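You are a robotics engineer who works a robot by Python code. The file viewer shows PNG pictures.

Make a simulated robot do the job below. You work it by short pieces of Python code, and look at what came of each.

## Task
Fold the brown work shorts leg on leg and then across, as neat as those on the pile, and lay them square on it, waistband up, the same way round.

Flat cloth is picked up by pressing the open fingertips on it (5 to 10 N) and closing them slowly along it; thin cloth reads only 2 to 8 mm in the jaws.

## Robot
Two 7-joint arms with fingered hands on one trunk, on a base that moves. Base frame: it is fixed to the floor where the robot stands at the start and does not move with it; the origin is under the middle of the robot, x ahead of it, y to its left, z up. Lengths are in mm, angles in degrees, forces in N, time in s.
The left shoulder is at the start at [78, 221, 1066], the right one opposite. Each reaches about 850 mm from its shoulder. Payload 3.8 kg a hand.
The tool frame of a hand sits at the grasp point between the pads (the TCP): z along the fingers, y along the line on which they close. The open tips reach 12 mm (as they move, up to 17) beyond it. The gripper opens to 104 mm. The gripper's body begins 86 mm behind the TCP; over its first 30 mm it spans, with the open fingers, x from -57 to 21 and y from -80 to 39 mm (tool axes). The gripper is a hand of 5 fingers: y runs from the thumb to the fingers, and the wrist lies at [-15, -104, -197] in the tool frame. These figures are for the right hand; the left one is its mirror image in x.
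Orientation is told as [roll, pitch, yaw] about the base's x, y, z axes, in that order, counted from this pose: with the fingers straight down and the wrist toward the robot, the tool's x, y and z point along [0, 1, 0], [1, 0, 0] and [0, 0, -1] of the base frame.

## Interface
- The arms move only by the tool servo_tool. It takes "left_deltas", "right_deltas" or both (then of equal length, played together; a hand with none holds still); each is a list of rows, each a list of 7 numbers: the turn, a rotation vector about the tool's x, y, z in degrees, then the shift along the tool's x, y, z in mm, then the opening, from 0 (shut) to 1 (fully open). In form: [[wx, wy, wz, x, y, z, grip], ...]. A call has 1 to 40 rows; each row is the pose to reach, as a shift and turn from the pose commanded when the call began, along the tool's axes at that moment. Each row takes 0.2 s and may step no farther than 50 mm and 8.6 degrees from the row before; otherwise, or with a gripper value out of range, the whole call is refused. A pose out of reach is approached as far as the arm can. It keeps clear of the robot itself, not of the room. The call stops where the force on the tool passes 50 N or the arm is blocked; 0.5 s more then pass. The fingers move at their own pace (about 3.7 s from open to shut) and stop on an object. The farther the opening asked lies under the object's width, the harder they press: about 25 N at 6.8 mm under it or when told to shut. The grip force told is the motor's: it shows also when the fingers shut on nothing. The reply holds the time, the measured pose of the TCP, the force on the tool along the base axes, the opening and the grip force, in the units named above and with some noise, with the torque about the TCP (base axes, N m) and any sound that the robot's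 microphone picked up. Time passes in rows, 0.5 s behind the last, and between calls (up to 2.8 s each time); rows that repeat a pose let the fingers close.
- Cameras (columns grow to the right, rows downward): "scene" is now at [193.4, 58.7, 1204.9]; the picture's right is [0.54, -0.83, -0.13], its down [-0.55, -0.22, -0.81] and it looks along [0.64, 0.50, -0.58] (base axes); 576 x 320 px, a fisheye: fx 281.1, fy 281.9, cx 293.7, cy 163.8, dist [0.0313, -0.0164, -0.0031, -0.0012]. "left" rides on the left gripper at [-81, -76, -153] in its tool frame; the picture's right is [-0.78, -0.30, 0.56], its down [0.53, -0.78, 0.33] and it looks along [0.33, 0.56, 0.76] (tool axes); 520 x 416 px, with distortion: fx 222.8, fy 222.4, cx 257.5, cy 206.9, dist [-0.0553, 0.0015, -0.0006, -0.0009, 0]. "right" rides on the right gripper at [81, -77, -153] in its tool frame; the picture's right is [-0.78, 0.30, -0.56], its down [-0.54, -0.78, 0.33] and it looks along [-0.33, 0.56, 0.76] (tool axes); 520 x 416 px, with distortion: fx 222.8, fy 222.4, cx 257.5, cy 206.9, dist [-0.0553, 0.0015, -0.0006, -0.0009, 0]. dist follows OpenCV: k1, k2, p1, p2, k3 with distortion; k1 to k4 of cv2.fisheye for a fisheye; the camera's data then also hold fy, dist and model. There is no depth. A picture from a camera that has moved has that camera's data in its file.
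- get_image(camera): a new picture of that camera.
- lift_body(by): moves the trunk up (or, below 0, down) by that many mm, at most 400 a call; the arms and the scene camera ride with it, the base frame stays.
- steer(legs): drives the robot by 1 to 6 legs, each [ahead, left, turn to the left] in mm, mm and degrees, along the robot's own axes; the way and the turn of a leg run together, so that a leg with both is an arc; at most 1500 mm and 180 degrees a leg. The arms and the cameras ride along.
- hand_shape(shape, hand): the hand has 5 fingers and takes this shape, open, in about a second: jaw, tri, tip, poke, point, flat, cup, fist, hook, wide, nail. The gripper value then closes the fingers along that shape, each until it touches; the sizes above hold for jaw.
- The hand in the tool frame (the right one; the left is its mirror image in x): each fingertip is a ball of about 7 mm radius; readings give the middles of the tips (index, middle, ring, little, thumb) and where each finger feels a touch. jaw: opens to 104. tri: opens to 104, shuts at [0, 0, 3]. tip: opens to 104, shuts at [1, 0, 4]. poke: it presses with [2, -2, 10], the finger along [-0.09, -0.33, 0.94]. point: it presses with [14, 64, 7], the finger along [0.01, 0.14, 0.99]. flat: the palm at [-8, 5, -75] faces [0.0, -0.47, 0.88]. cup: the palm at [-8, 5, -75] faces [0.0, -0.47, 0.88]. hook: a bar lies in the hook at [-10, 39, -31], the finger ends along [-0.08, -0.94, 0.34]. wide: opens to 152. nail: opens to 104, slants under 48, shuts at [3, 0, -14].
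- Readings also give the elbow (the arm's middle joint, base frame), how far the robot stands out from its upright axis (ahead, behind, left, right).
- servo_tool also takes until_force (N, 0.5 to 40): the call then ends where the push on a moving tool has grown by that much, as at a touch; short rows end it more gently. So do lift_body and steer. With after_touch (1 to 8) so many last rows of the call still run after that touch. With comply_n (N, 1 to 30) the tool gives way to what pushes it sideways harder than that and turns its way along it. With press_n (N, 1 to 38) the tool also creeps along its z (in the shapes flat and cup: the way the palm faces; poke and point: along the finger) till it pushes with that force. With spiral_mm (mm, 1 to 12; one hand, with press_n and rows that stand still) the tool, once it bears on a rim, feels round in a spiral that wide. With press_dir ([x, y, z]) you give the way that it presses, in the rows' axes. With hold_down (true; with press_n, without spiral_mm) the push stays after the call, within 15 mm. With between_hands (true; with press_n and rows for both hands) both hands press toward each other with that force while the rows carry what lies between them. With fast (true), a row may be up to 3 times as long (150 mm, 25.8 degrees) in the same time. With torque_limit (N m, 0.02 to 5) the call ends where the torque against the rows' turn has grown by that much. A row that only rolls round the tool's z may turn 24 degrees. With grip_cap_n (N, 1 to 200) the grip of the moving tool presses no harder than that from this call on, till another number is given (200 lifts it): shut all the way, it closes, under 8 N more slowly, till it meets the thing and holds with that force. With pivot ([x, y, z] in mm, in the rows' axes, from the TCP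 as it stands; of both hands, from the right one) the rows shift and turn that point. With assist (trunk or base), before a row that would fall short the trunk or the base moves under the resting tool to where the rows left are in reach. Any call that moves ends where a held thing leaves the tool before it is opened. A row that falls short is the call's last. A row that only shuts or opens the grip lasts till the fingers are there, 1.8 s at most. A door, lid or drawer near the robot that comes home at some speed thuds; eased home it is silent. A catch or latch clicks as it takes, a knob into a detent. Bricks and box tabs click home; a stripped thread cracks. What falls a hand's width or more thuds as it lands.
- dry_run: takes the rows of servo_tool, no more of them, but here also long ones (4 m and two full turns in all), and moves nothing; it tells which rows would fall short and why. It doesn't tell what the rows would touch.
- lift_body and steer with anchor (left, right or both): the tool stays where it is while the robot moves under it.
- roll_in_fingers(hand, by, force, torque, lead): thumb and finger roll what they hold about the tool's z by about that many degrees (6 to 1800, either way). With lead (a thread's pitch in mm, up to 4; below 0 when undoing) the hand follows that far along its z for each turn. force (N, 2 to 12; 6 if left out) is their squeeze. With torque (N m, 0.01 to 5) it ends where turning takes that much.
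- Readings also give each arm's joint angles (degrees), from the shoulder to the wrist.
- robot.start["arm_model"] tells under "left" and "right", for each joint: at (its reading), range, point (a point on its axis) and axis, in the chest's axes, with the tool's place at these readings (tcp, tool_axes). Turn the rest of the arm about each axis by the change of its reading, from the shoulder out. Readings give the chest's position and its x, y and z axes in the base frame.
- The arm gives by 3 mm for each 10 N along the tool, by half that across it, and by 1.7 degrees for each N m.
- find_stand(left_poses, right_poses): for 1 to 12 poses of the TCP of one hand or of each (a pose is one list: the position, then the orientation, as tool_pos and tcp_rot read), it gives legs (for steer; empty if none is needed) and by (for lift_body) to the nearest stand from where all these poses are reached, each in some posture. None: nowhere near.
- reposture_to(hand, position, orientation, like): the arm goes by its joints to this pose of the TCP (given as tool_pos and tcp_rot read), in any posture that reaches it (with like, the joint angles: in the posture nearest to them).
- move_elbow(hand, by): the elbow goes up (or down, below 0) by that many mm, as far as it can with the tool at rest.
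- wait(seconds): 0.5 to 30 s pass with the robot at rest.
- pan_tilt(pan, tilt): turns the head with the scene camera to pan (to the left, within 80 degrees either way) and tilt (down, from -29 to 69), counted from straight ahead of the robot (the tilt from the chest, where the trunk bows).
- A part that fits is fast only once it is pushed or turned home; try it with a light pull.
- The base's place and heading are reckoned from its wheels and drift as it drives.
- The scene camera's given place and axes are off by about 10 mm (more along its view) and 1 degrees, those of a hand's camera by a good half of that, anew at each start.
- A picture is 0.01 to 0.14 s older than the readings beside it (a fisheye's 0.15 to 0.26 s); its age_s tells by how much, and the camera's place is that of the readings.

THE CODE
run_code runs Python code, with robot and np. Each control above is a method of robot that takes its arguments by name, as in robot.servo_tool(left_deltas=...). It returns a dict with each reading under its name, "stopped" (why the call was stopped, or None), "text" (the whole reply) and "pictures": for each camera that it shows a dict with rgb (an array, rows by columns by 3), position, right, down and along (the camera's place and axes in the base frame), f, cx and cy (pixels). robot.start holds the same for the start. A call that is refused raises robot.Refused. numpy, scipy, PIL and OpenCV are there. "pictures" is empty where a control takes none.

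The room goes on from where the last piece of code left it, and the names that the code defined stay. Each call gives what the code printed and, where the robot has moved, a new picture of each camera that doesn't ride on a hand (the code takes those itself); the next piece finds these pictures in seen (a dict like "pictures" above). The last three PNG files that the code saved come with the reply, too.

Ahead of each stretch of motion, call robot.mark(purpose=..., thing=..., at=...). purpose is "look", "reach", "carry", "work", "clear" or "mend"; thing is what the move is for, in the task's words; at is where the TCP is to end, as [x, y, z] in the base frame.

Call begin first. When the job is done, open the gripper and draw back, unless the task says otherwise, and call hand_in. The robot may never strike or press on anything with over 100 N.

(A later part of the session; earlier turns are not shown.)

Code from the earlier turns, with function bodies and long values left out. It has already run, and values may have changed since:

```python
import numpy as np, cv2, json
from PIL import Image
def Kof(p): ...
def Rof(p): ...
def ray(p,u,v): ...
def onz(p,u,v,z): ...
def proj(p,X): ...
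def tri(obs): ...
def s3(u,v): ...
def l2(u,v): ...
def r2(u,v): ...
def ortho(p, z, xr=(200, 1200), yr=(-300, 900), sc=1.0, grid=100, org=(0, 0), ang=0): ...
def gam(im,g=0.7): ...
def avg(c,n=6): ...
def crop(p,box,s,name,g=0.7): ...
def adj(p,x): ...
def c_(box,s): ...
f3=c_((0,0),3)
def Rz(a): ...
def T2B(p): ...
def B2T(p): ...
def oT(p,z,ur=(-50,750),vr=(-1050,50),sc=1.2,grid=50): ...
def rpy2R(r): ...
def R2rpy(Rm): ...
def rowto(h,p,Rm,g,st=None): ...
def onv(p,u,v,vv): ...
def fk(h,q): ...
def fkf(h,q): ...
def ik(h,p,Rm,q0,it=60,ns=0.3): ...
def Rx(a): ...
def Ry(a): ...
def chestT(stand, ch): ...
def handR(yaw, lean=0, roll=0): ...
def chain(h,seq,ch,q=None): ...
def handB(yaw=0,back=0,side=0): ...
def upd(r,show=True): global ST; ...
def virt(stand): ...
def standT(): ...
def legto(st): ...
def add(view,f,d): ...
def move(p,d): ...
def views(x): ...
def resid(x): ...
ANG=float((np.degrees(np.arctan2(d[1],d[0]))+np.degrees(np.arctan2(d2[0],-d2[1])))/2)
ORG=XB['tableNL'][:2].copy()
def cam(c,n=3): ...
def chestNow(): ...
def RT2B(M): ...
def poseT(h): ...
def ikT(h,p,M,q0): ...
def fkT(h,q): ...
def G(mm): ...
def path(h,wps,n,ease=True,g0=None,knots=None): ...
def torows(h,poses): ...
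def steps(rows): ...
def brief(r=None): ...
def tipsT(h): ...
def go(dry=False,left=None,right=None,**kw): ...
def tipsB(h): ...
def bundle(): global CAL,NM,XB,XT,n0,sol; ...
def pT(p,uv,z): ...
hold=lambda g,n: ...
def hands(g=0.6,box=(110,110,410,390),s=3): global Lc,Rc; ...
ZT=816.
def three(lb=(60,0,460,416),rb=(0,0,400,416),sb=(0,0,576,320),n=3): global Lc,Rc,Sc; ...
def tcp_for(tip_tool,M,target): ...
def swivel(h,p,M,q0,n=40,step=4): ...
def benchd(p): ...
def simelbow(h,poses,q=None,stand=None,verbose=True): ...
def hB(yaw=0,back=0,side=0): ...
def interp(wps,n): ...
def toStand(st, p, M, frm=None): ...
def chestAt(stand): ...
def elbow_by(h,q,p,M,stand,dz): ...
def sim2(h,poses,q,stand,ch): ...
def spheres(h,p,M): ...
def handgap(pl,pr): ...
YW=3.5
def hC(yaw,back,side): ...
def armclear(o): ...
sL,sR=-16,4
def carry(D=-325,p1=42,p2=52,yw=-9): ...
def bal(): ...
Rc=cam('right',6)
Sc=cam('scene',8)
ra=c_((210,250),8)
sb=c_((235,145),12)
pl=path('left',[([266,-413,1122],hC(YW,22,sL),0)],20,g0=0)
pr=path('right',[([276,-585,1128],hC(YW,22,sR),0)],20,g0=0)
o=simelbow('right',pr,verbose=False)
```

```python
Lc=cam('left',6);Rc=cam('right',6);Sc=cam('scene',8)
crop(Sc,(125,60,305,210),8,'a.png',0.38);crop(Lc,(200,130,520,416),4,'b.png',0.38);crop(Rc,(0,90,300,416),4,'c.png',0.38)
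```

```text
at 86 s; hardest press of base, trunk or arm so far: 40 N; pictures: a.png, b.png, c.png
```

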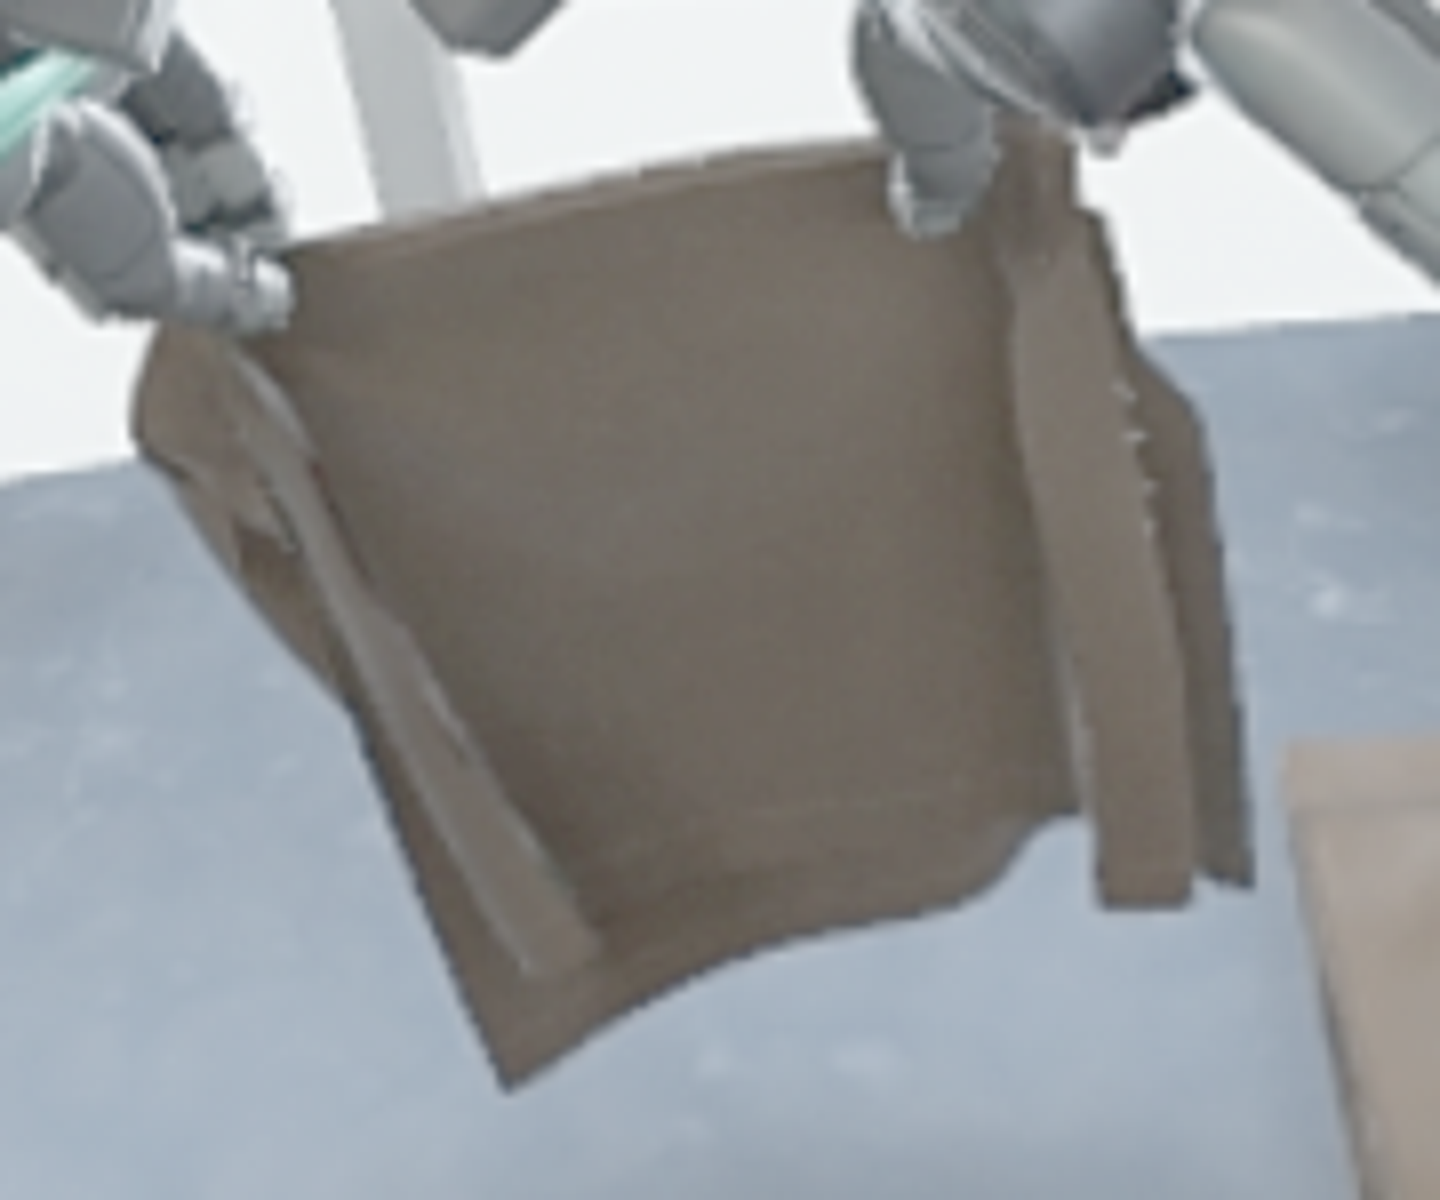

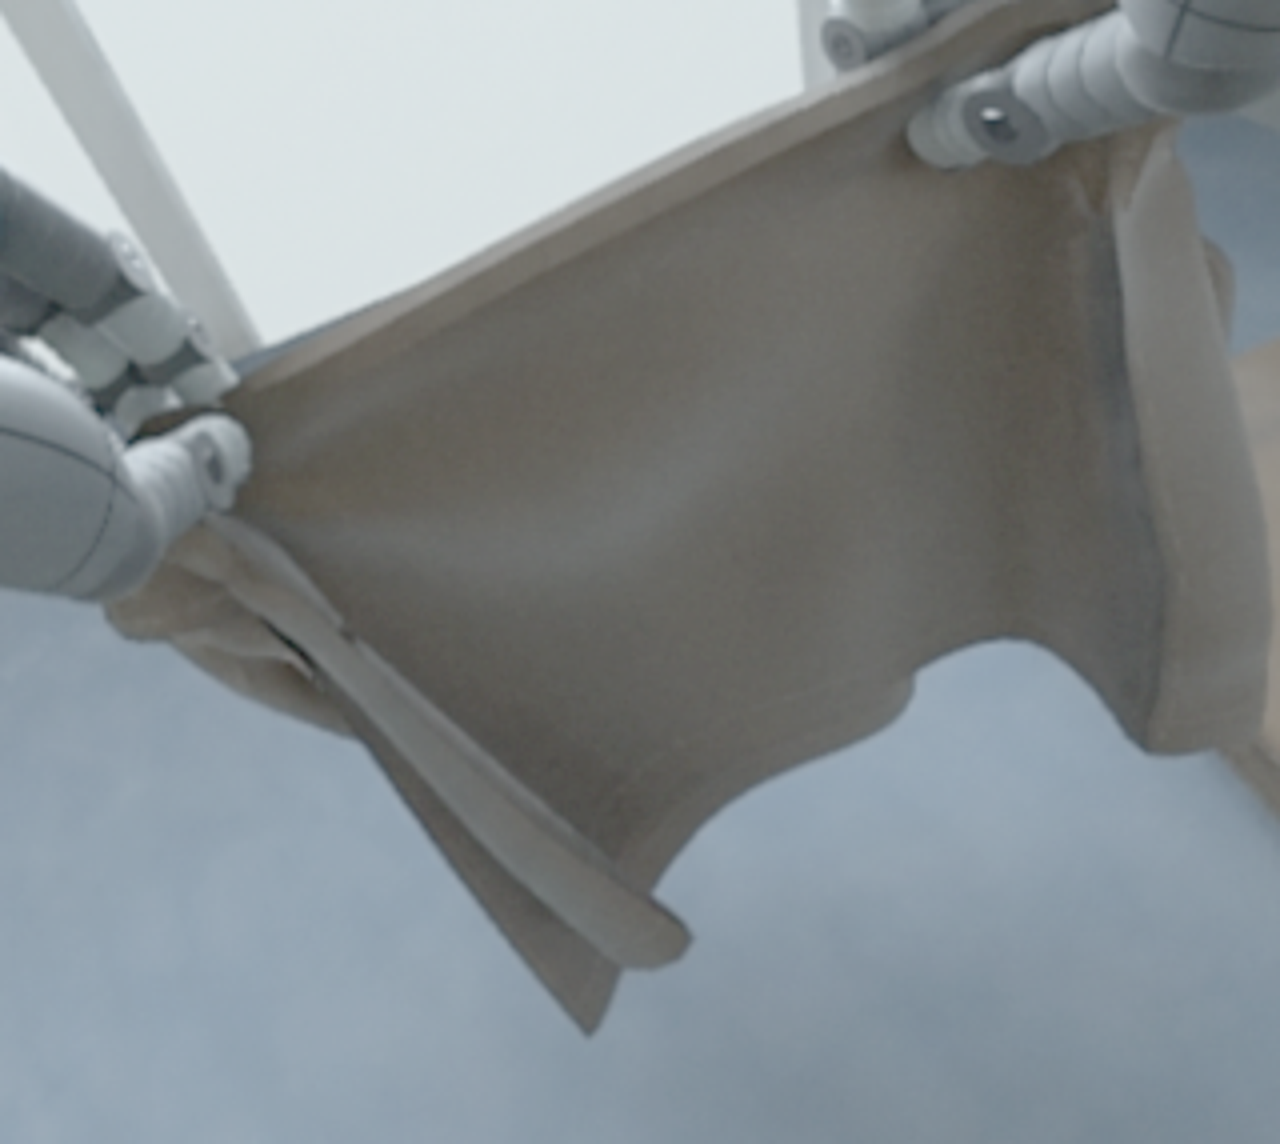

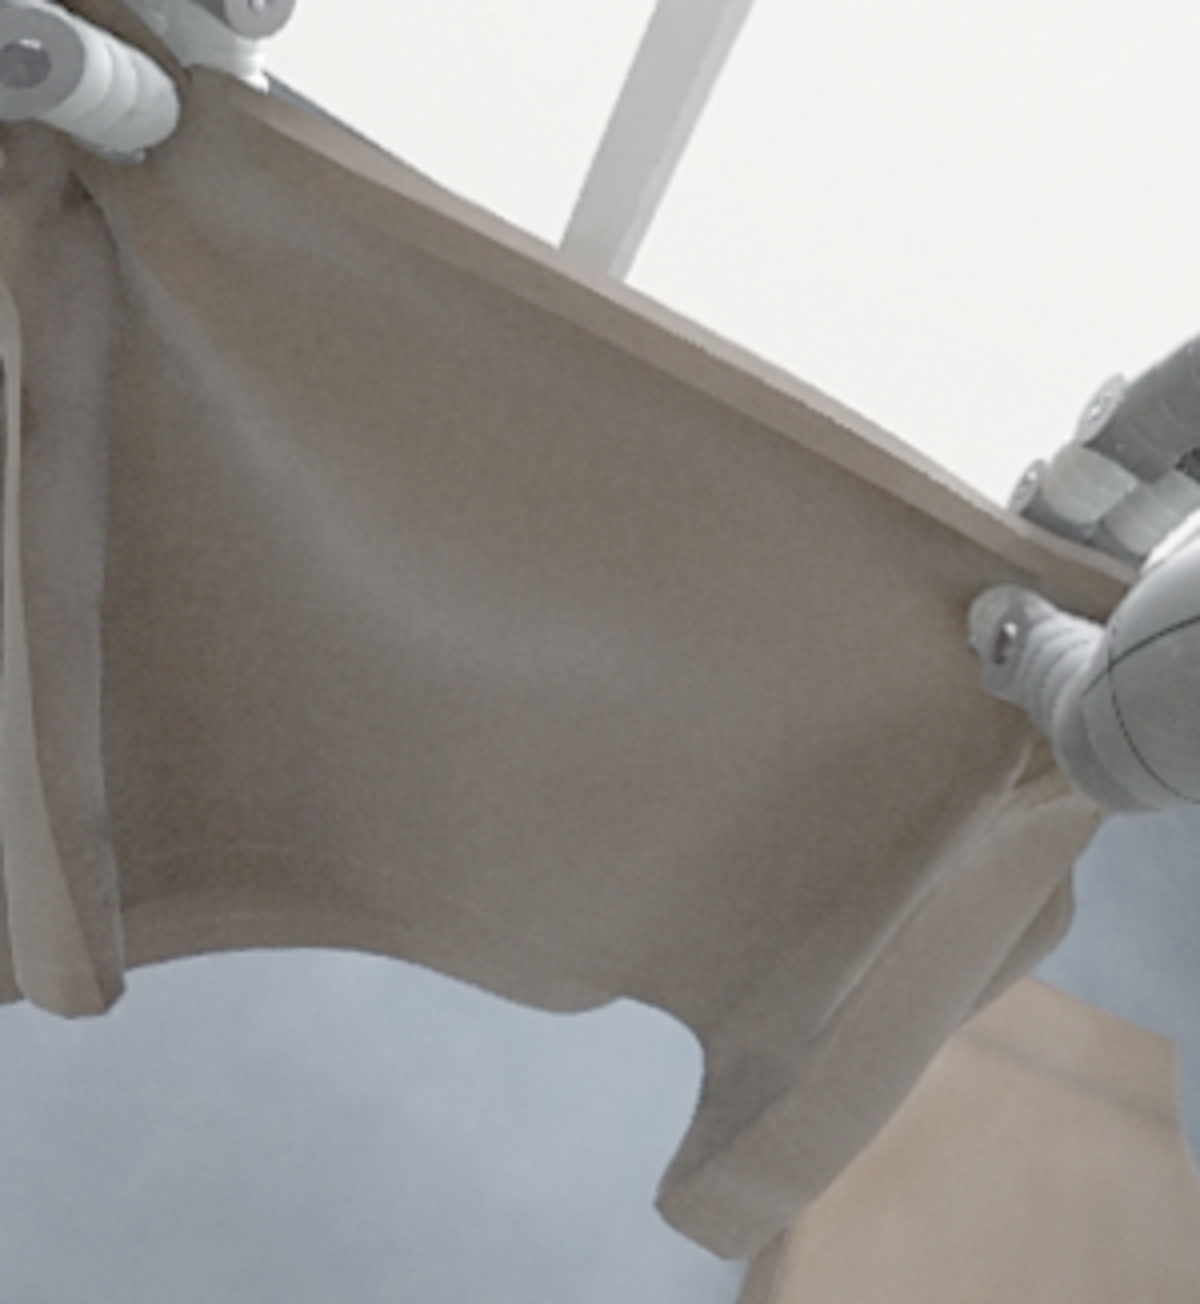

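```python
sa=c_((125,60),8);lb_=c_((200,130),4);rc_=c_((0,90),4)
for n,obs in {'low hem inner':[(Sc,sa(510,1090)),(Lc,lb_(591,1036))],'top hem inner':[(Sc,sa(600,945)),(Lc,lb_(692,938)),(Rc,rc_(123,990))],
  'top hem outer seam':[(Sc,sa(1100,908)),(Lc,lb_(1150,750)),(Rc,rc_(657,1205))],'top hem outer edge':[(Sc,sa(1190,905)),(Rc,rc_(735,1258))],
  'low shoulder':[(Sc,sa(1198,420)),(Lc,lb_(1232,270)),(Rc,rc_(1070,915))],'left corner':[(Sc,sa(135,440)),(Lc,lb_(108,620))],'wave':[(Sc,sa(975,895)),(Lc,lb_(895,718)),(Rc,rc_(575,1012))]}.items():
    X,res=tri([(p,*uv) for p,uv in obs]);print(n,B2T(X).round(1),np.round(res,1))
def onu(p,uv,uu):
    o=B2T(p['position']); d=Rz(-ANG)@ray(p,*uv); return o+d*(uu-o[0])/d[0]
print('low hem outer',[onu(Sc,sa(1253,885),u).round() for u in (260,280,300)],'fold right end',onu(Sc,sa(1072,140),275).round())
def front(p,uu,vr=(-720,-300),zr=(830,1180),sc=2.5):
    vs_=np.arange(vr[1],vr[0],-1/sc);zs=np.arange(zr[1],zr[0],-1/sc);Vv,Zz=np.meshgrid(vs_,zs)
    W=(Rz(ANG)@np.stack([np.full(Vv.size,uu),Vv.ravel(),Zz.ravel()])).T+np.r_[ORG,0]
    uv=proj(p,W).astype(np.float32);im=np.ascontiguousarray(gam(cv2.remap(p['rgb'],uv[:,0].reshape(Vv.shape),uv[:,1].reshape(Vv.shape),cv2.INTER_CUBIC),0.45))
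    for z in range(int(np.ceil(zr[0]/50)*50),zr[1],50): cv2.line(im,(0,int((zr[1]-z)*sc)),(30,int((zr[1]-z)*sc)),(255,0,0));cv2.putText(im,str(z),(32,int((zr[1]-z)*sc)+4),0,.45,(255,0,0))
    for v in range(int(np.ceil(vr[0]/50)*50),vr[1],50): cv2.line(im,(int((vr[1]-v)*sc),0),(int((vr[1]-v)*sc),20),(255,0,0));cv2.putText(im,str(v),(int((vr[1]-v)*sc)-15,35),0,.45,(255,0,0))
    return im
Image.fromarray(front(Sc,275)).save('a.png')
```

```text
low hem inner [ 195.3 -433.3  901. ] [0.6 0.6]
top hem inner [ 204.1 -471.   947.4] [0.9 3.6 3.6]
top hem outer seam [ 211.5 -609.9  933.1] [0.8 0.8 1.6]
top hem outer edge [ 205.3 -635.   937.6] [1.2 1.2]
low shoulder [ 263.  -648.  1058.7] [1.4 4.6 5.6]
left corner [ 251.5 -374.5 1097.1] [1.5 1.5]
wave [ 260.2 -571.   892.1] [1.6 3.6 2. ]
low hem outer [array([ 260., -658.,  886.]), array([ 280., -660.,  865.]), array([ 300., -663.,  844.])] fold right end [ 275. -619. 1136.]
at 86 s; hardest press of base, trunk or arm so far: 40 N; pictures: a.png
```

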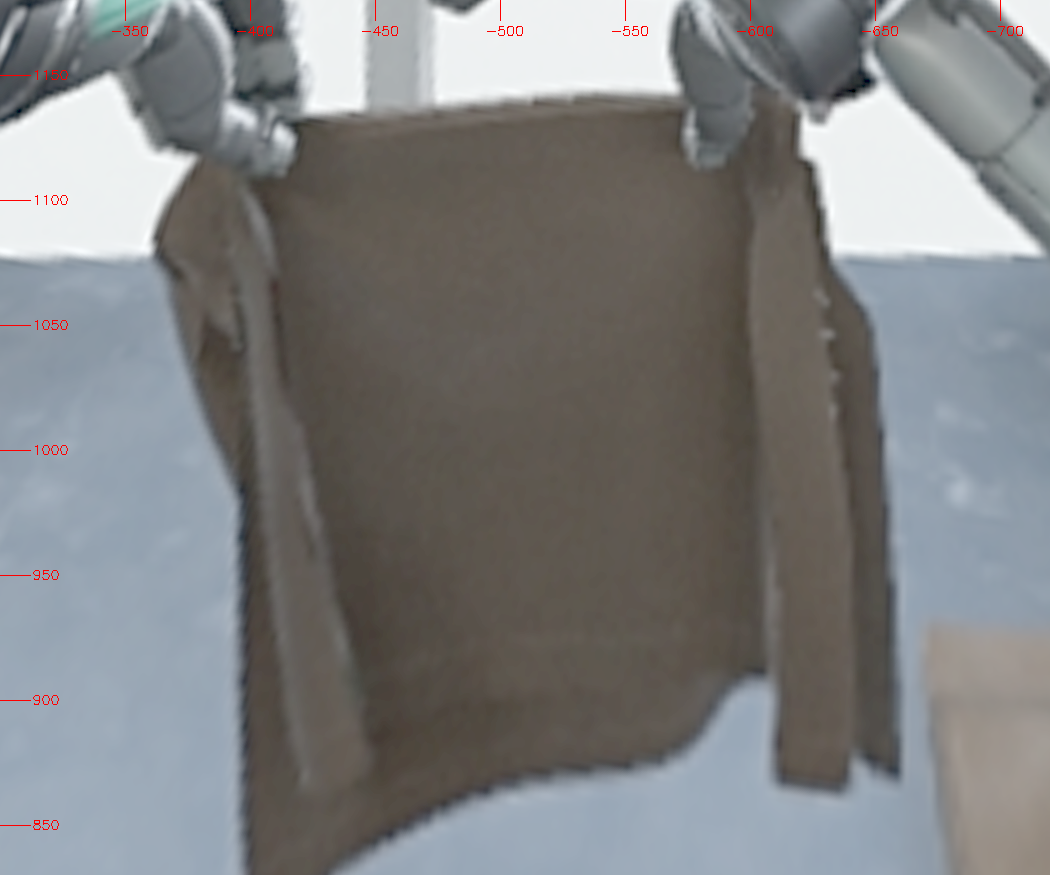

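```python
SD=(-268,-455,-24)
robot.mark(purpose='carry',thing='folded shorts to the pile',at=[round(x) for x in T2B([125,-729,868])])
r=upd(robot.steer(legs=[legto(SD)]),False);brief(r);print(standT())
Sc=cam('scene',4);crop(Sc,(0,0,576,320),3,'c.png',0.5)
```

```text
stopped: None t 88.1
left T [ 353.8 -560.7 1121.6] z [ 0.23 -0.39 -0.89] y [ 0.86 -0.36  0.37] F [ 0.  -0.8 -1. ] gap 7.0 gf 24.6 q [ 44  36 -28 107  32 -66  40] elb [  75. -188. 1094.]
right T [ 285.6 -718.9 1128. ] z [ 0.37 -0.07 -0.92] y [ 0.86 -0.36  0.37] F [ 0.   0.5 -2. ] gap 6.5 gf 24.8 q [ 54  12 -41  98   7 -81  44] elb [-133. -802. 1096.]
   left_fingertips: [[-4.3, 12.8, 4.1], [11.1, 10.4, 3.1], [27.9, 7.9, -1.4], [42.7, 8.0, -12.0], [-1.1, -1.4, -0.1]]
   right_fingertips: [[4.1, 14.7, 5.7], [-11.4, 11.7, 3.7], [-26.2, 5.0, -0.2], [-42.2, 6.5, -12.0], [0.9, -1.0, -0.6]]
   hardest press of base, trunk or arm so far: 40 N
   stops so far: 2
[-267.65007441 -457.82059355  -23.74686632]
at 91 s; hardest press of base, trunk or arm so far: 40 N; pictures: scene, c.png
```

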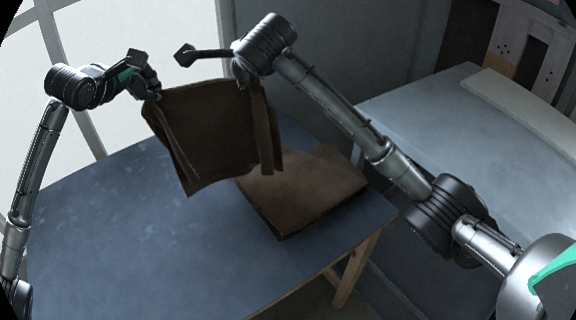

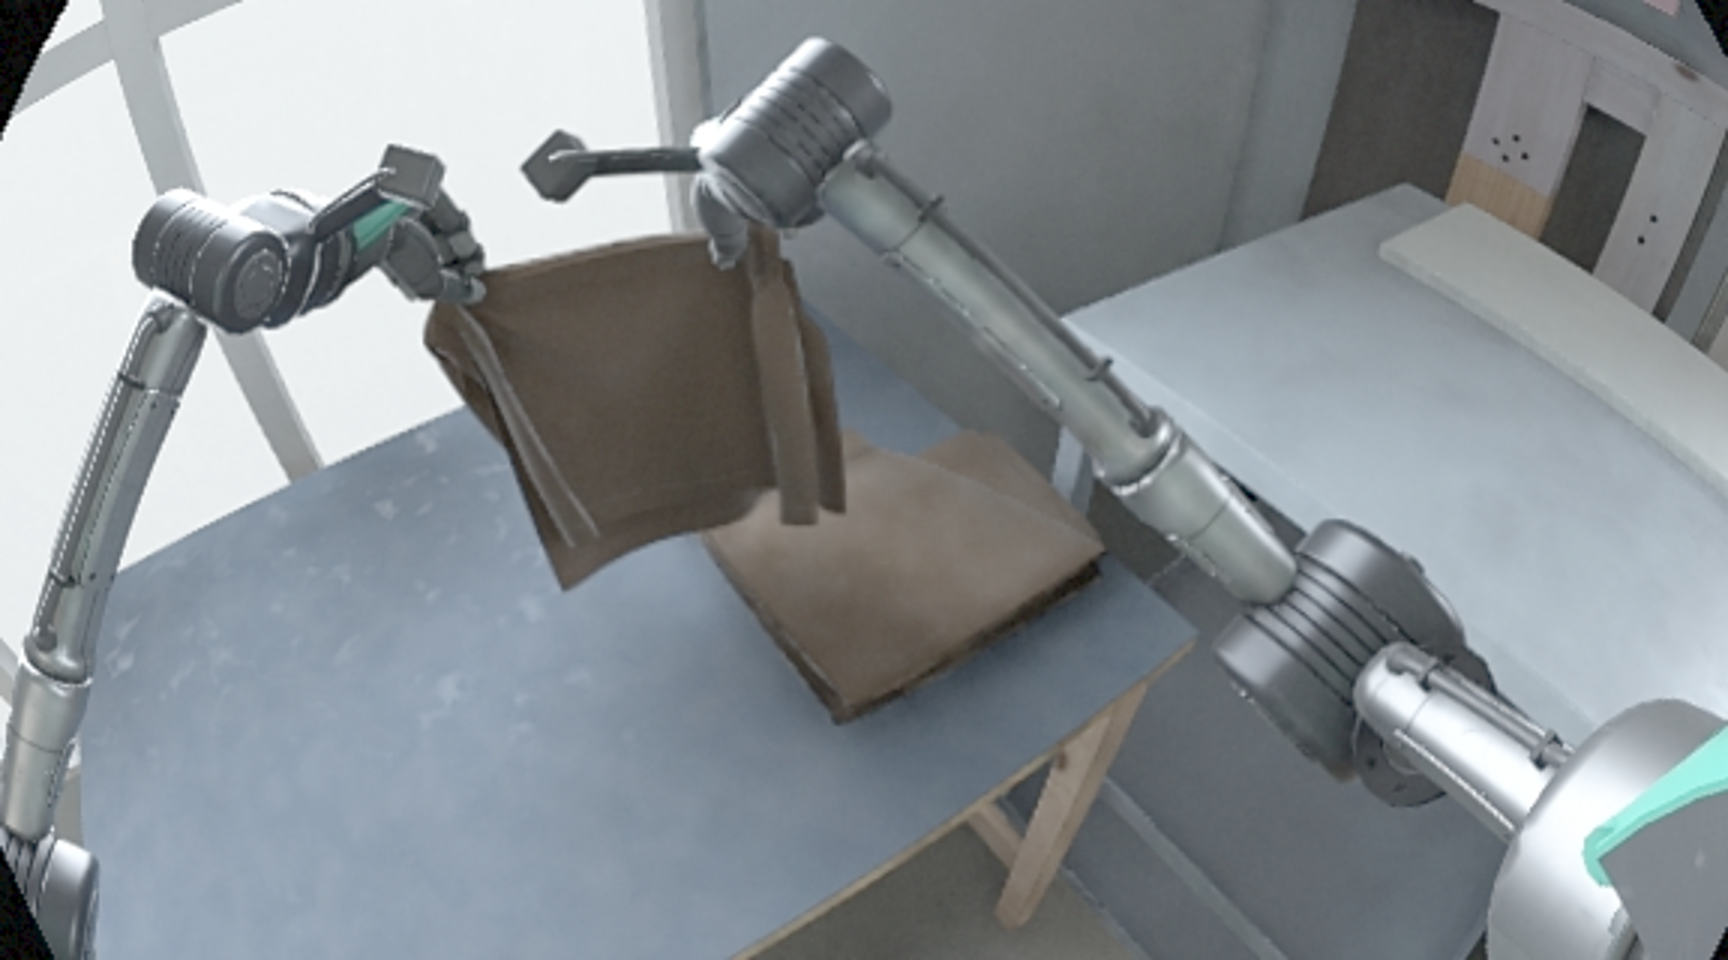

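```python
print('tableNR',pT(Sc,f3(1196,635),ZT).round(1),'pileNLlow',pT(Sc,f3(838,722),829).round(1),'pileNL',pT(Sc,f3(846,702),846).round(1),'pileNR',pT(Sc,f3(1102,546),846).round(1),'pileFL',pT(Sc,f3(703,535),844).round(1))
Image.fromarray(gam(oT(Sc,846,ur=(0,450),vr=(-1030,-600),sc=2))).save('a.png')
vL,vR=-413-316,-585.5-316
def pose2(u,z,pitch,vl=None,vr=None,dzr=7,yl=-2,yr=-7):
    return ([u,vL if vl is None else vl,z],hC(yl,pitch,sL)),([u-1,vR if vr is None else vr,z+dzr],hC(yr,pitch,sR))
for u0,pt in [(430,42),(445,48),(460,52)]:
  W=[pose2(u0-25,1125,pt-6),pose2(u0,1068,pt),pose2(360,1050,pt+1),pose2(250,960,50),pose2(125,868,54)]
  for i,h in enumerate(('left','right')):
    o=simelbow(h,interp([poseT(h)]+[w[i] for w in W],6),verbose=False);Q=np.array([x[0] for x in o])
    print(u0,h,'err',round(max(x[1] for x in o),1),'clear',[round(armclear(x)) for x in o[5::3]],'minJ4',Q[:,3].min().round(),'maxstep',np.abs(np.diff(Q,axis=0)).max().round(),o[-1][3].round(),Q[-1].round())
  print(handgap([w[0] for w in W],[w[1] for w in W]))
  print(robot.dry_run(left_deltas=torows('left',[(*w[0],0) for w in W]),right_deltas=torows('right',[(*w[1],0) for w in W]))['text'].split('left fingertips')[0])
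```

```text
tableNR [-3.000e-01 -9.785e+02  8.160e+02] pileNLlow [ 106.3 -677.7  829. ] pileNL [ 108.8 -687.2  846. ] pileNR [ 108.8 -959.1  846. ] pileFL [ 322.7 -677.6  844. ]
430 left err 0.0 clear [353, 334, 318, 314, 310, 296, 290, 290, 290] minJ4 62.0 maxstep 9.0 [ -74. -338.  987.] [ 22.  -1. -75.  71. -75. -80. 112.]
430 right err 0.0 clear [155, 159, 125, 116, 98, 66, 41, 40, 40] minJ4 32.0 maxstep 17.0 [-391. -870. 1051.] [  4.  48. -32.  88.  48.  24.  -1.]
[-5, -6, -7, -7, -8]
every row is in reach

445 left err 0.0 clear [343, 325, 310, 307, 304, 294, 290, 290, 290] minJ4 57.0 maxstep 10.0 [ -81. -337.  985.] [ 20.  -1. -72.  71. -77. -78. 111.]
445 right err 1.4 clear [158, 140, 108, 98, 90, 59, 41, 40, 40] minJ4 11.0 maxstep 31.0 [-389. -875. 1056.] [  6.  49. -35.  88.  51.  25.  -3.]
[-6, -7, -7, -7, -8]
every row is in reach

460 left err 0.0 clear [336, 319, 306, 303, 300, 293, 290, 290, 290] minJ4 51.0 maxstep 12.0 [ -87. -336.  983.] [ 19.  -2. -71.  71. -79. -77. 111.]
460 right err 32.5 clear [162, 127, 118, 87, 80, 56, 41, 40, 40] minJ4 5.0 maxstep 45.0 [-380. -894. 1074.] [ 12.  54. -45.  88.  63.  29.  -9.]
[-7, -8, -8, -7, -8]
right hand would fall short: row 2 (row 2: the arm is stretched; short by 26.0 mm and 2.0 degrees; another posture of the arm reaches the last pose; with assist the robot looks for a place from which the rows are in reach)
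at 91 s; hardest press of base, trunk or arm so far: 40 N; pictures: scene, a.png
```

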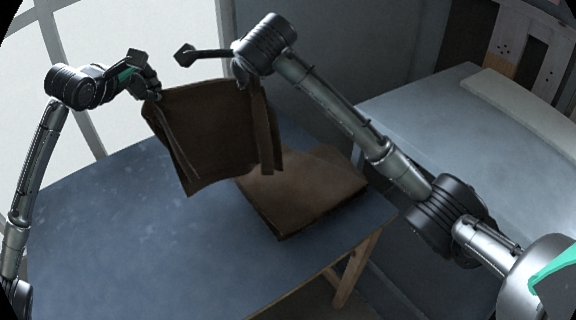

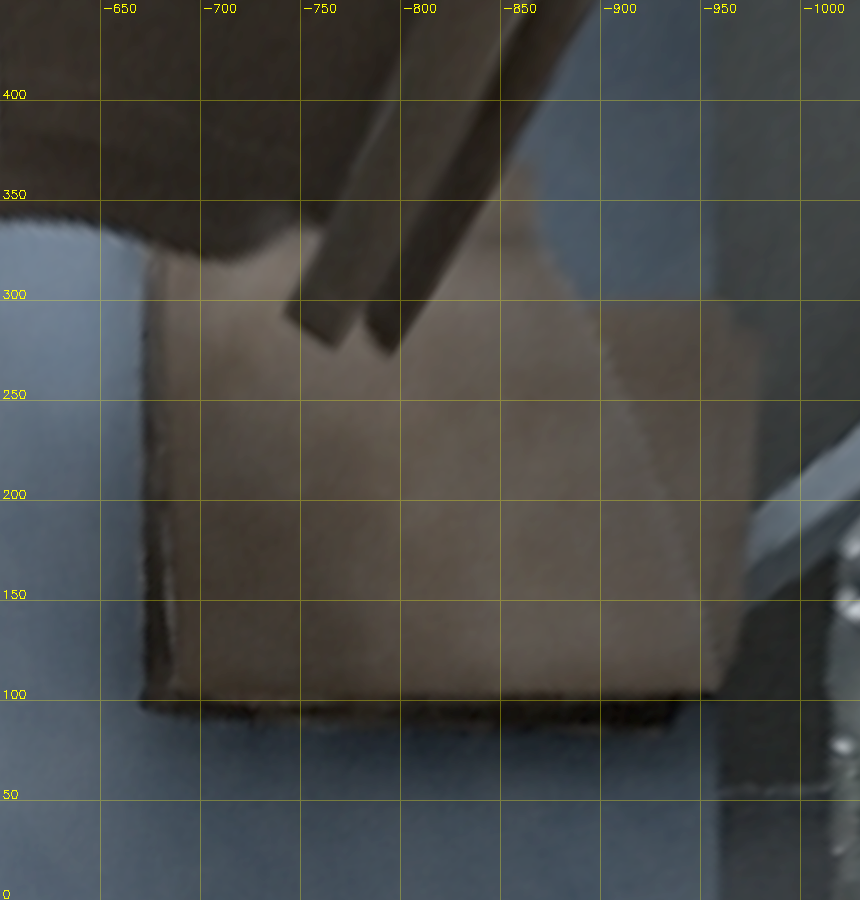

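```python
print(poseT('left'),poseT('right'),standT())
```

```text
(array([ 353.80030341, -560.71373185, 1121.6       ]), array([[ 0.46651222,  0.85506946,  0.22632402],
       [ 0.84725733, -0.35850539, -0.39195523],
       [-0.25401056,  0.37460659, -0.89171101]])) (array([ 285.64958371, -718.86305814, 1128.        ]), array([[ 0.35901678,  0.85506946,  0.37411652],
       [ 0.93061652, -0.35850539, -0.0736667 ],
       [ 0.07113264,  0.37460659, -0.92445121]])) [-267.65007441 -457.82059355  -23.74686632]
at 91 s; hardest press of base, trunk or arm so far: 40 N; pictures: none, as the robot has not moved
```

```python
three(lb=(0,0,520,416),rb=(0,0,520,416))
```

```text
at 91 s; hardest press of base, trunk or arm so far: 40 N; pictures: a.png, b.png, c.png
```

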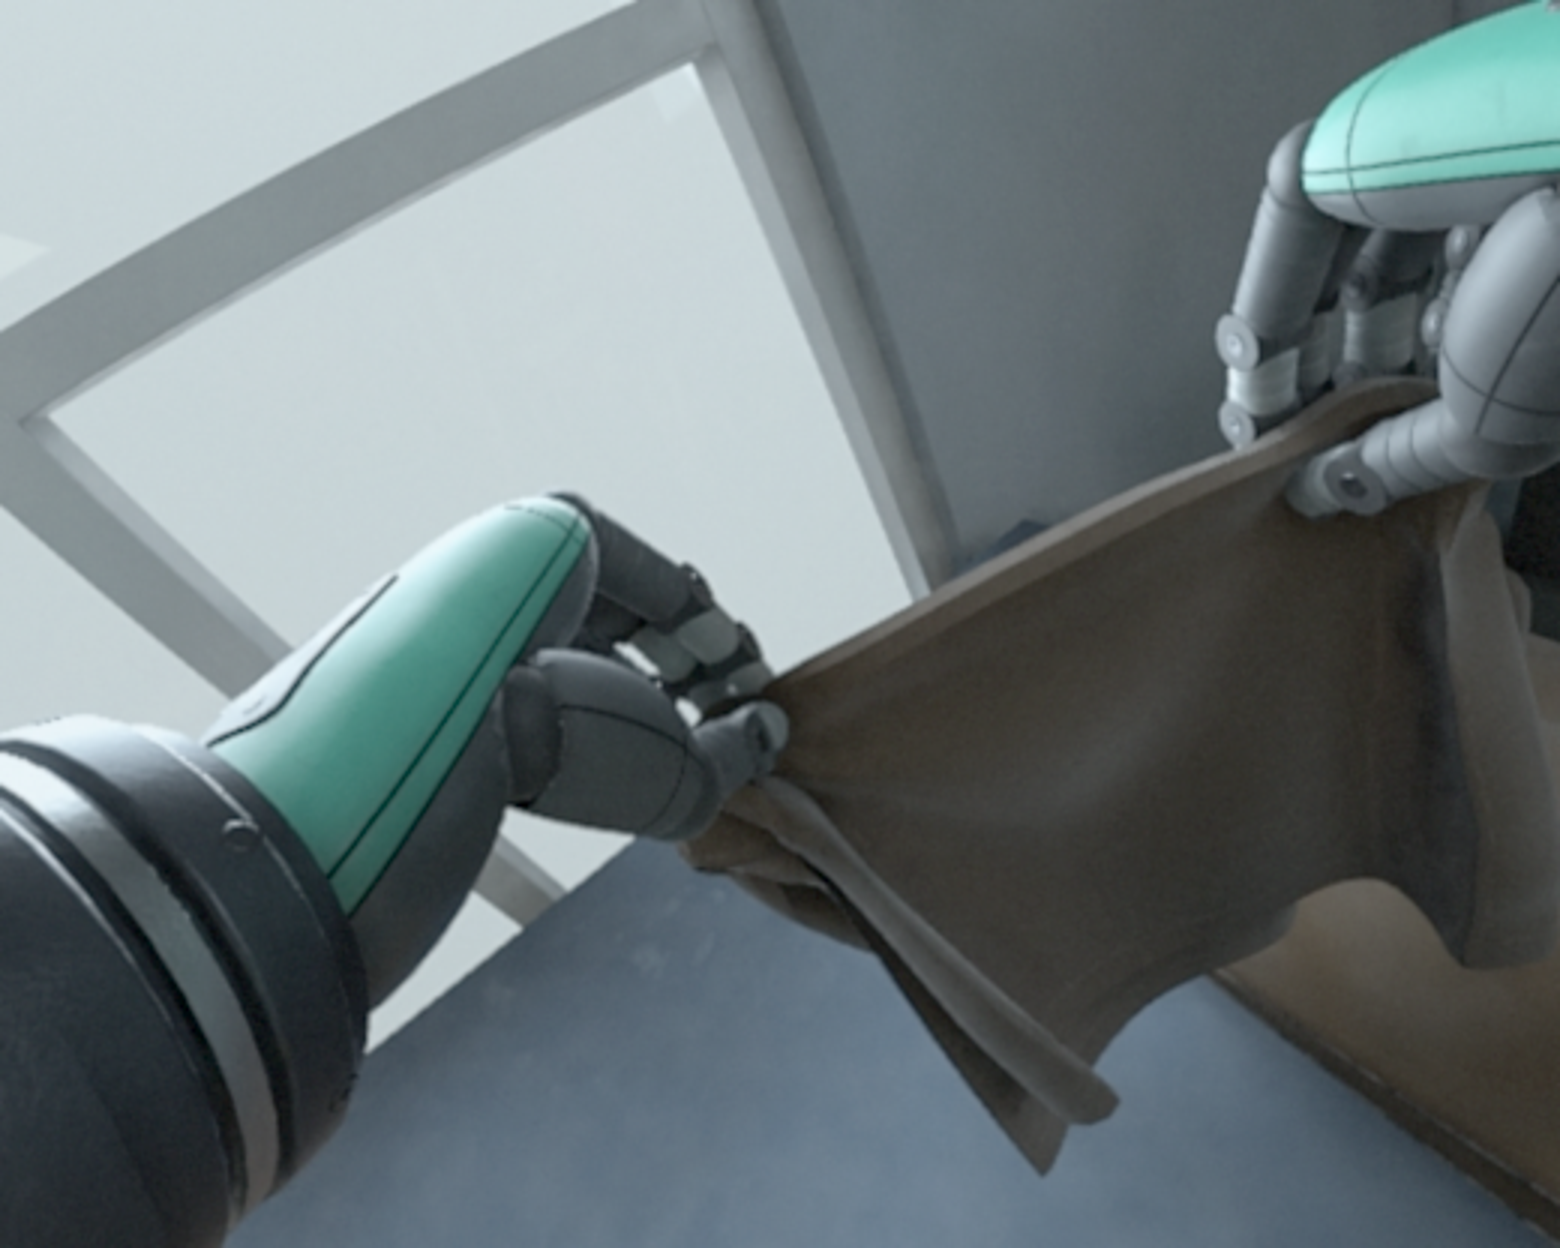

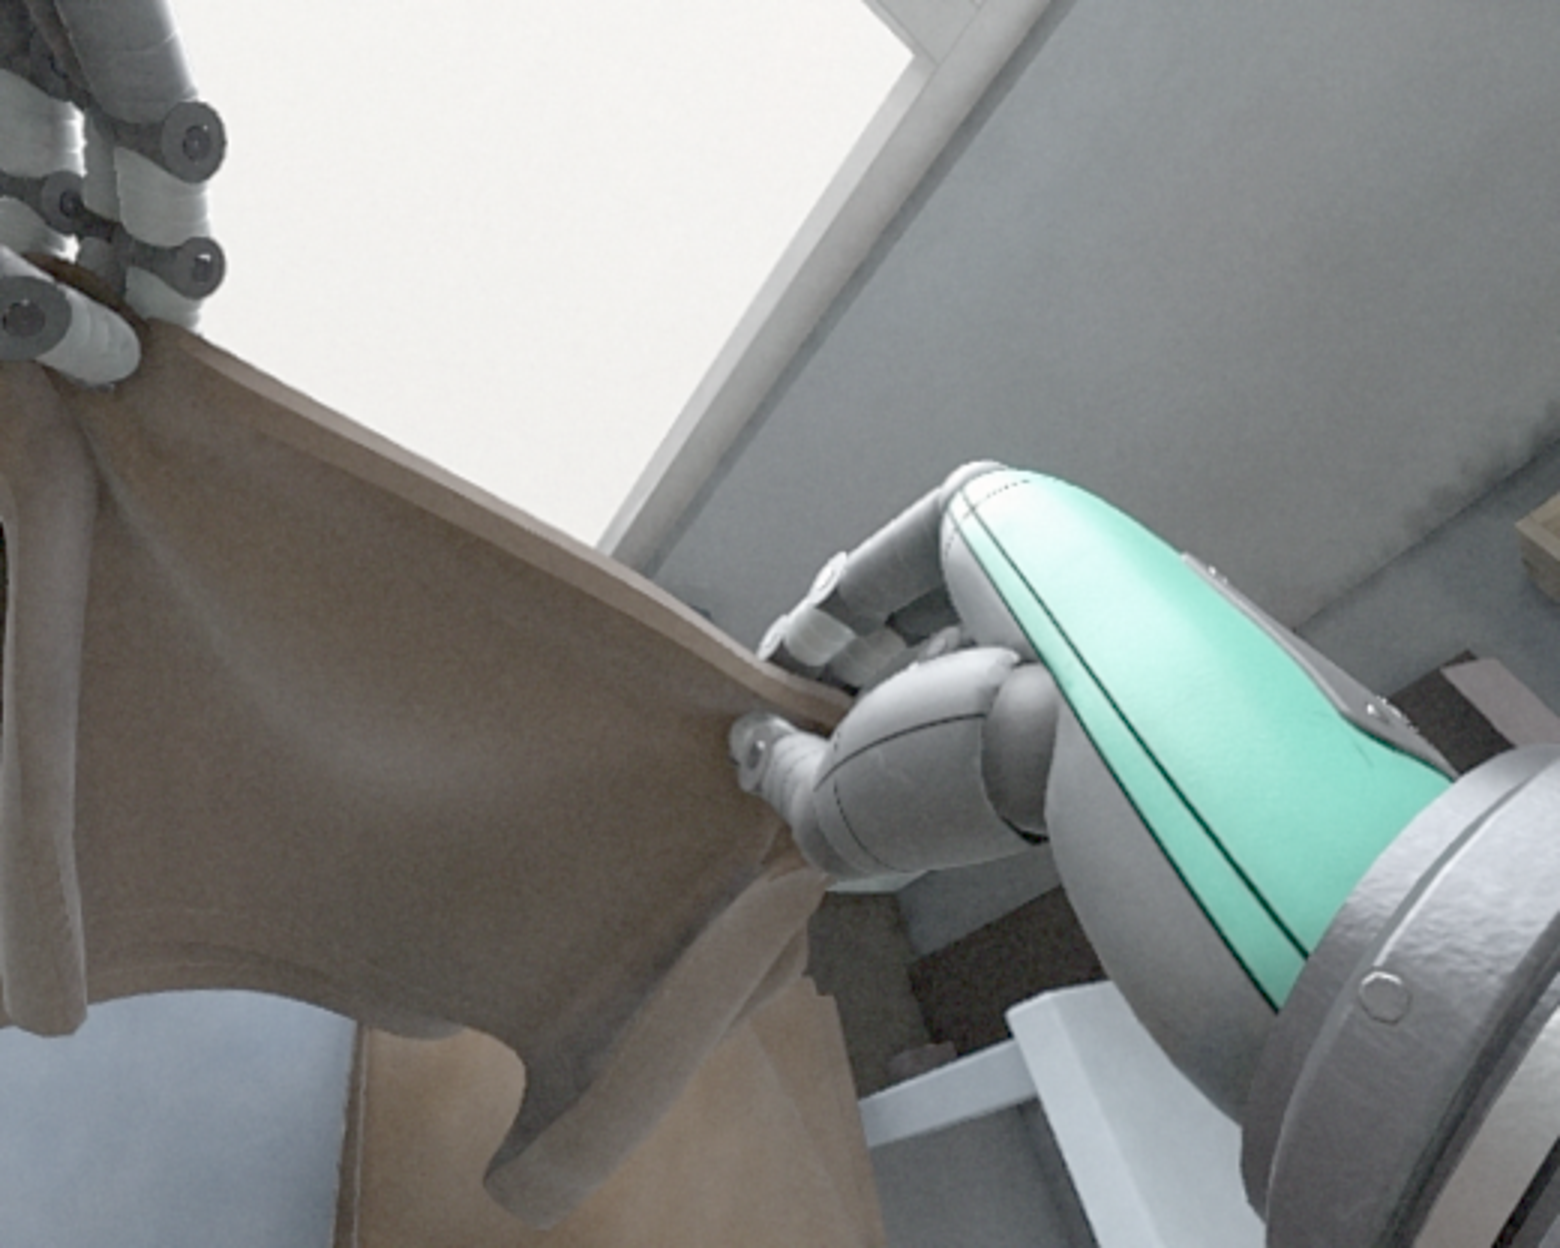

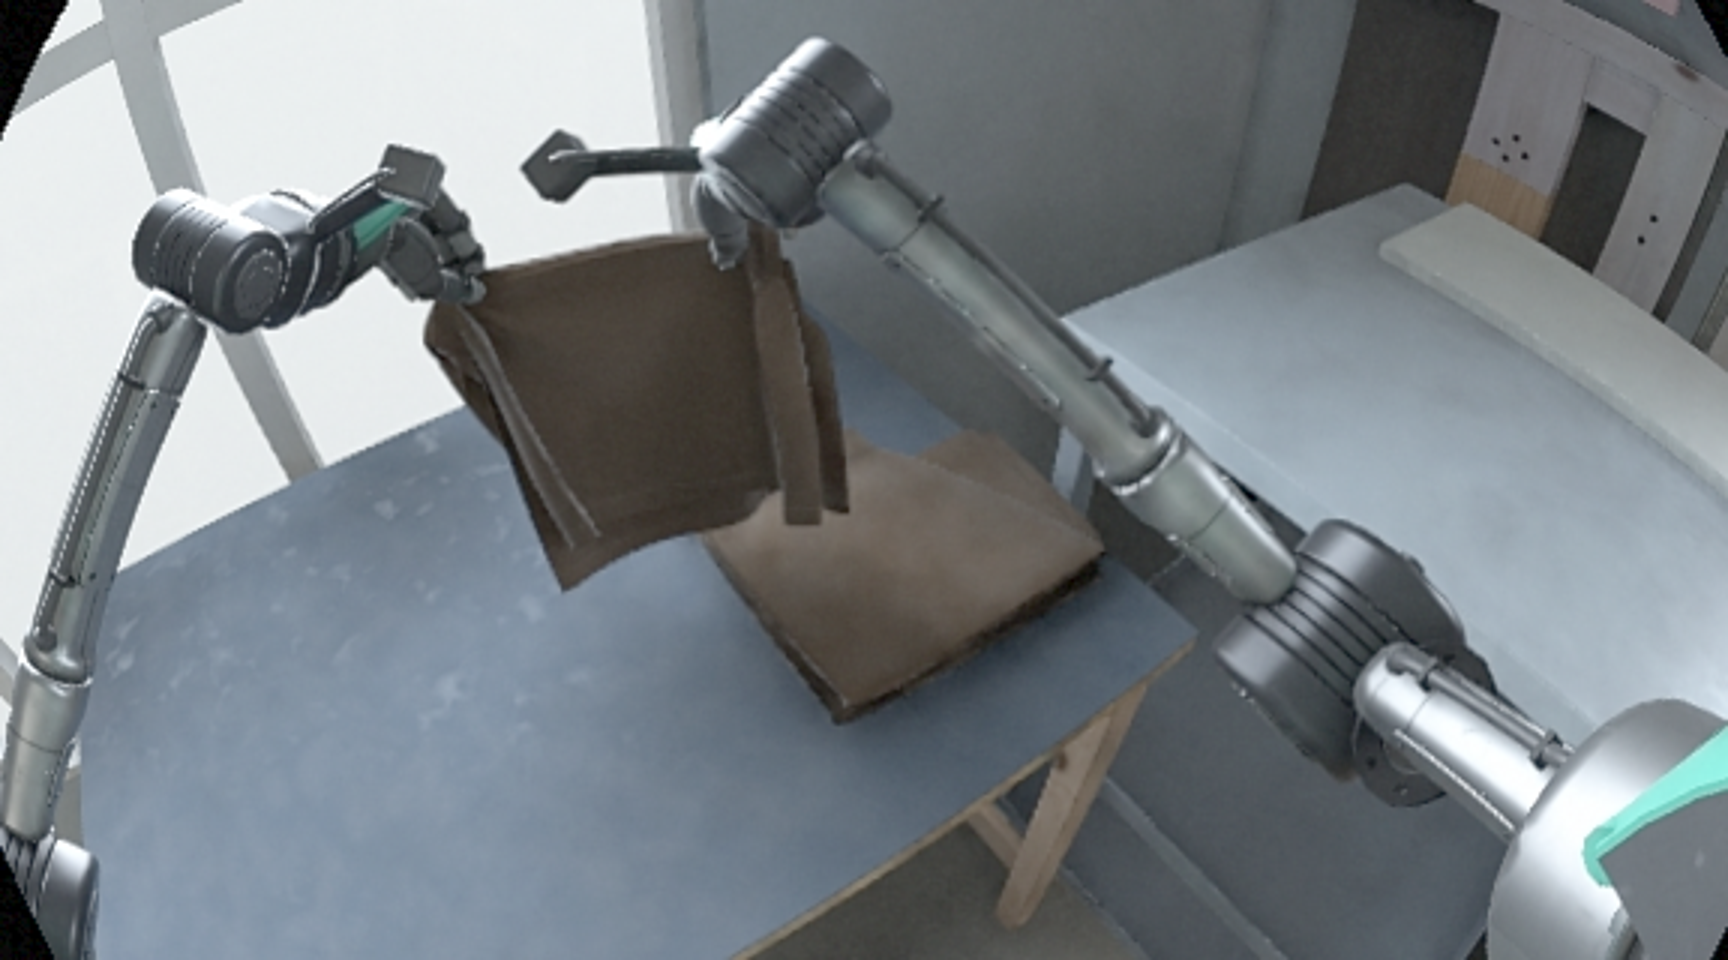

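```python
def pair(wps,n,ease=True,knots=None,g=0):
    if knots is None:
        pl0=poseT('left')[0];pr0=poseT('right')[0]
        P_=np.array([(pl0+pr0)/2]+[(np.array(w[0][0])+np.array(w[1][0]))/2 for w in wps])
        d=np.linalg.norm(np.diff(P_,axis=0),axis=1)+1e-3
        knots=np.cumsum(d)/d.sum()
    L=path('left',[(w[0][0],w[0][1],g) for w in wps],n,ease,g,knots)
    R=path('right',[(w[1][0],w[1][1],g) for w in wps],n,ease,g,knots)
    return L,R
W1=[pose2(405,1122,36,yl=-4),pose2(430,1085,41,yl=-4)]
L,R=pair(W1,22)
print('sep',[round(np.linalg.norm(a[0]-b[0]-np.array([0,0,-7]))) for a,b in zip(L,R)])
print('gap',handgap(L,R))
o=simelbow('right',R);print([round(armclear(x)) for x in o])
o2=simelbow('left',L)
go(True,left=L,right=R)
print([ (a[0].round(),b[0].round()) for a,b in list(zip(L,R))[::3]])
```

```text
sep [172, 171, 170, 170, 169, 169, 169, 170, 170, 171, 171, 171, 172, 172, 172, 172, 173, 173, 173, 173, 173, 173]
gap [8, 7, 6, 6, 5, 5, 4, 4, 3, 3, 3, 3, 2, 2, 1, 1, 0, 0, 0, 0, 0, 0]
  right [ 54  13 -40  97   8 -79  42] err 0.0 0.0 elb [-136. -808. 1096.] wr [ 120. -692. 1269.] bench 222 417
  right [ 55  16 -36  90  14 -68  35] err 0.0 0.0 elb [-144. -826. 1102.] wr [ 135. -754. 1261.] bench 210 367
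  right [ 58  19 -34  79  23 -55  24] err 0.0 0.0 elb [-145. -840. 1117.] wr [ 156. -826. 1250.] bench 206 313
  right [ 63  18 -33  63  35 -41   9] err 0.0 0.0 elb [-131. -843. 1141.] wr [ 181. -882. 1237.] bench 219 273
  right [ 68  14 -34  48  49 -32  -8] err 0.0 0.0 elb [-111. -832. 1164.] wr [ 204. -906. 1225.] bench 243 252
  right [ 69  10 -33  36  61 -22 -24] err 0.0 0.0 elb [ -98. -813. 1166.] wr [ 217. -905. 1180.] bench 258 212
  right [ 69   9 -33  34  65 -20 -29] err 0.0 0.0 elb [ -95. -808. 1167.] wr [ 220. -905. 1171.] bench 263 204
  min bench elbow/wrist 206 204 max err 0.0
[134, 131, 128, 124, 122, 119, 118, 118, 118, 120, 123, 127, 131, 137, 143, 149, 155, 159, 162, 160, 150, 142]
  left [ 44  35 -29 106  30 -66  42] err 0.0 0.0 elb [  75. -198. 1093.] wr [ 225. -444. 1253.] bench 813 619
  left [ 48  27 -34 101  18 -67  47] err 0.0 0.0 elb [  82. -244. 1090.] wr [ 216. -501. 1246.] bench 767 564
  left [ 53  17 -40  91   4 -65  54] err 0.0 0.0 elb [  83. -300. 1094.] wr [ 210. -569. 1235.] bench 712 499
  left [ 57   9 -43  80  -8 -63  62] err 0.0 0.0 elb [  81. -344. 1106.] wr [ 211. -623. 1222.] bench 671 446
  left [ 59   5 -45  72 -16 -61  69] err 0.0 0.0 elb [  79. -364. 1115.] wr [ 217. -647. 1209.] bench 653 418
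  left [ 58   5 -47  66 -23 -53  75] err 0.0 0.0 elb [  75. -363. 1108.] wr [ 232. -646. 1165.] bench 653 398
  left [ 57   5 -48  64 -25 -52  77] err 0.0 0.0 elb [  74. -363. 1107.] wr [ 235. -646. 1156.] bench 652 394
  min bench elbow/wrist 652 394 max err 0.0
{'left_deltas': (np.float64(14.8), np.float64(1.7)), 'right_deltas': (np.float64(17.6), np.float64(1.5))}
every row is in reach
left fingertips at the last pose, as now bent (base frame): [[958.0, 119.0, 1091.0], [954.0, 133.0, 1087.0], [946.0, 149.0, 1086.0], [937.0, 164.0, 1090.0], [945.0, 119.0, 1084.0]]
right fingertips at the last pose, as now bent (base frame): [[1025.0, -32.0, 1099.0], [1025.0, -47.0, 1096.0], [1024.0, -64.0, 1094.0], [1023.0, -81.0, 1104.0], [1010.0, -39.0, 1092.0]]
[(array([ 354., -570., 1122.]), array([ 290., -729., 1128.])), (array([ 356., -607., 1122.]), array([ 306., -769., 1128.])), (array([ 362., -650., 1122.]), array([ 327., -816., 1129.])), (array([ 373., -690., 1122.]), array([ 352., -859., 1129.])), (array([ 387., -718., 1122.]), array([ 376., -889., 1129.])), (array([ 402., -729., 1122.]), array([ 399., -901., 1129.])), (array([ 417., -729., 1108.]), array([ 417., -902., 1115.])), (array([ 430., -729., 1085.]), array([ 429., -902., 1092.]))]
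at 91 s; hardest press of base, trunk or arm so far: 40 N; pictures: scene
```

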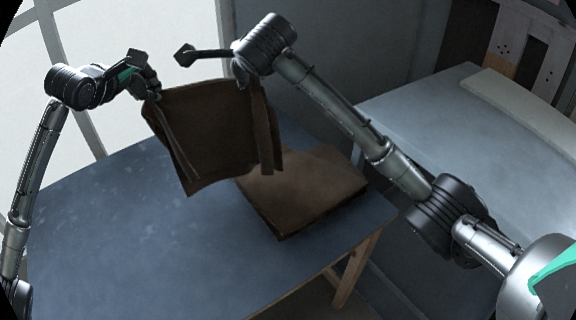

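```python
robot.mark(purpose="carry",thing="brown work shorts, onto the pile",at=[float(x) for x in T2B(np.array([125,-815,870.]))])
r=go(left=L,right=R)
three(lb=(0,0,520,416),rb=(0,0,520,416))
```

```text
stopped: None t 95.5
left T [ 431.1 -727.7 1084. ] z [ 0.61 -0.32 -0.73] y [ 0.76 -0.05  0.65] F [ 0.7 -1.2 -0.9] gap 6.8 gf 25.5 q [ 57   5 -46  65 -25 -52  76] elb [  72. -363. 1105.]
right T [ 430.  -899.8 1091.3] z [ 0.66 -0.01 -0.75] y [ 0.75 -0.09  0.66] F [-0.7  1.  -2.3] gap 5.9 gf 24.7 q [ 69   9 -33  34  64 -20 -28] elb [ -95. -807. 1167.]
   left_fingertips: [[-4.3, 12.8, 4.1], [11.1, 10.4, 3.1], [27.9, 7.9, -1.4], [42.7, 8.0, -12.0], [-1.1, -1.4, -0.1]]
   right_fingertips: [[3.6, 15.9, 5.0], [-11.1, 10.7, 4.1], [-26.2, 5.0, -0.2], [-42.2, 6.5, -12.0], [0.9, -1.0, -0.6]]
   left joints allow a turn about the tool's z of: [60.0, -60.0]
   right joints allow a turn about the tool's z of: [0.0, 0.0]
   hardest press of base, trunk or arm so far: 40 N
   stops so far: 2
at 97 s; hardest press of base, trunk or arm so far: 40 N; pictures: scene, a.png, b.png, c.png
```

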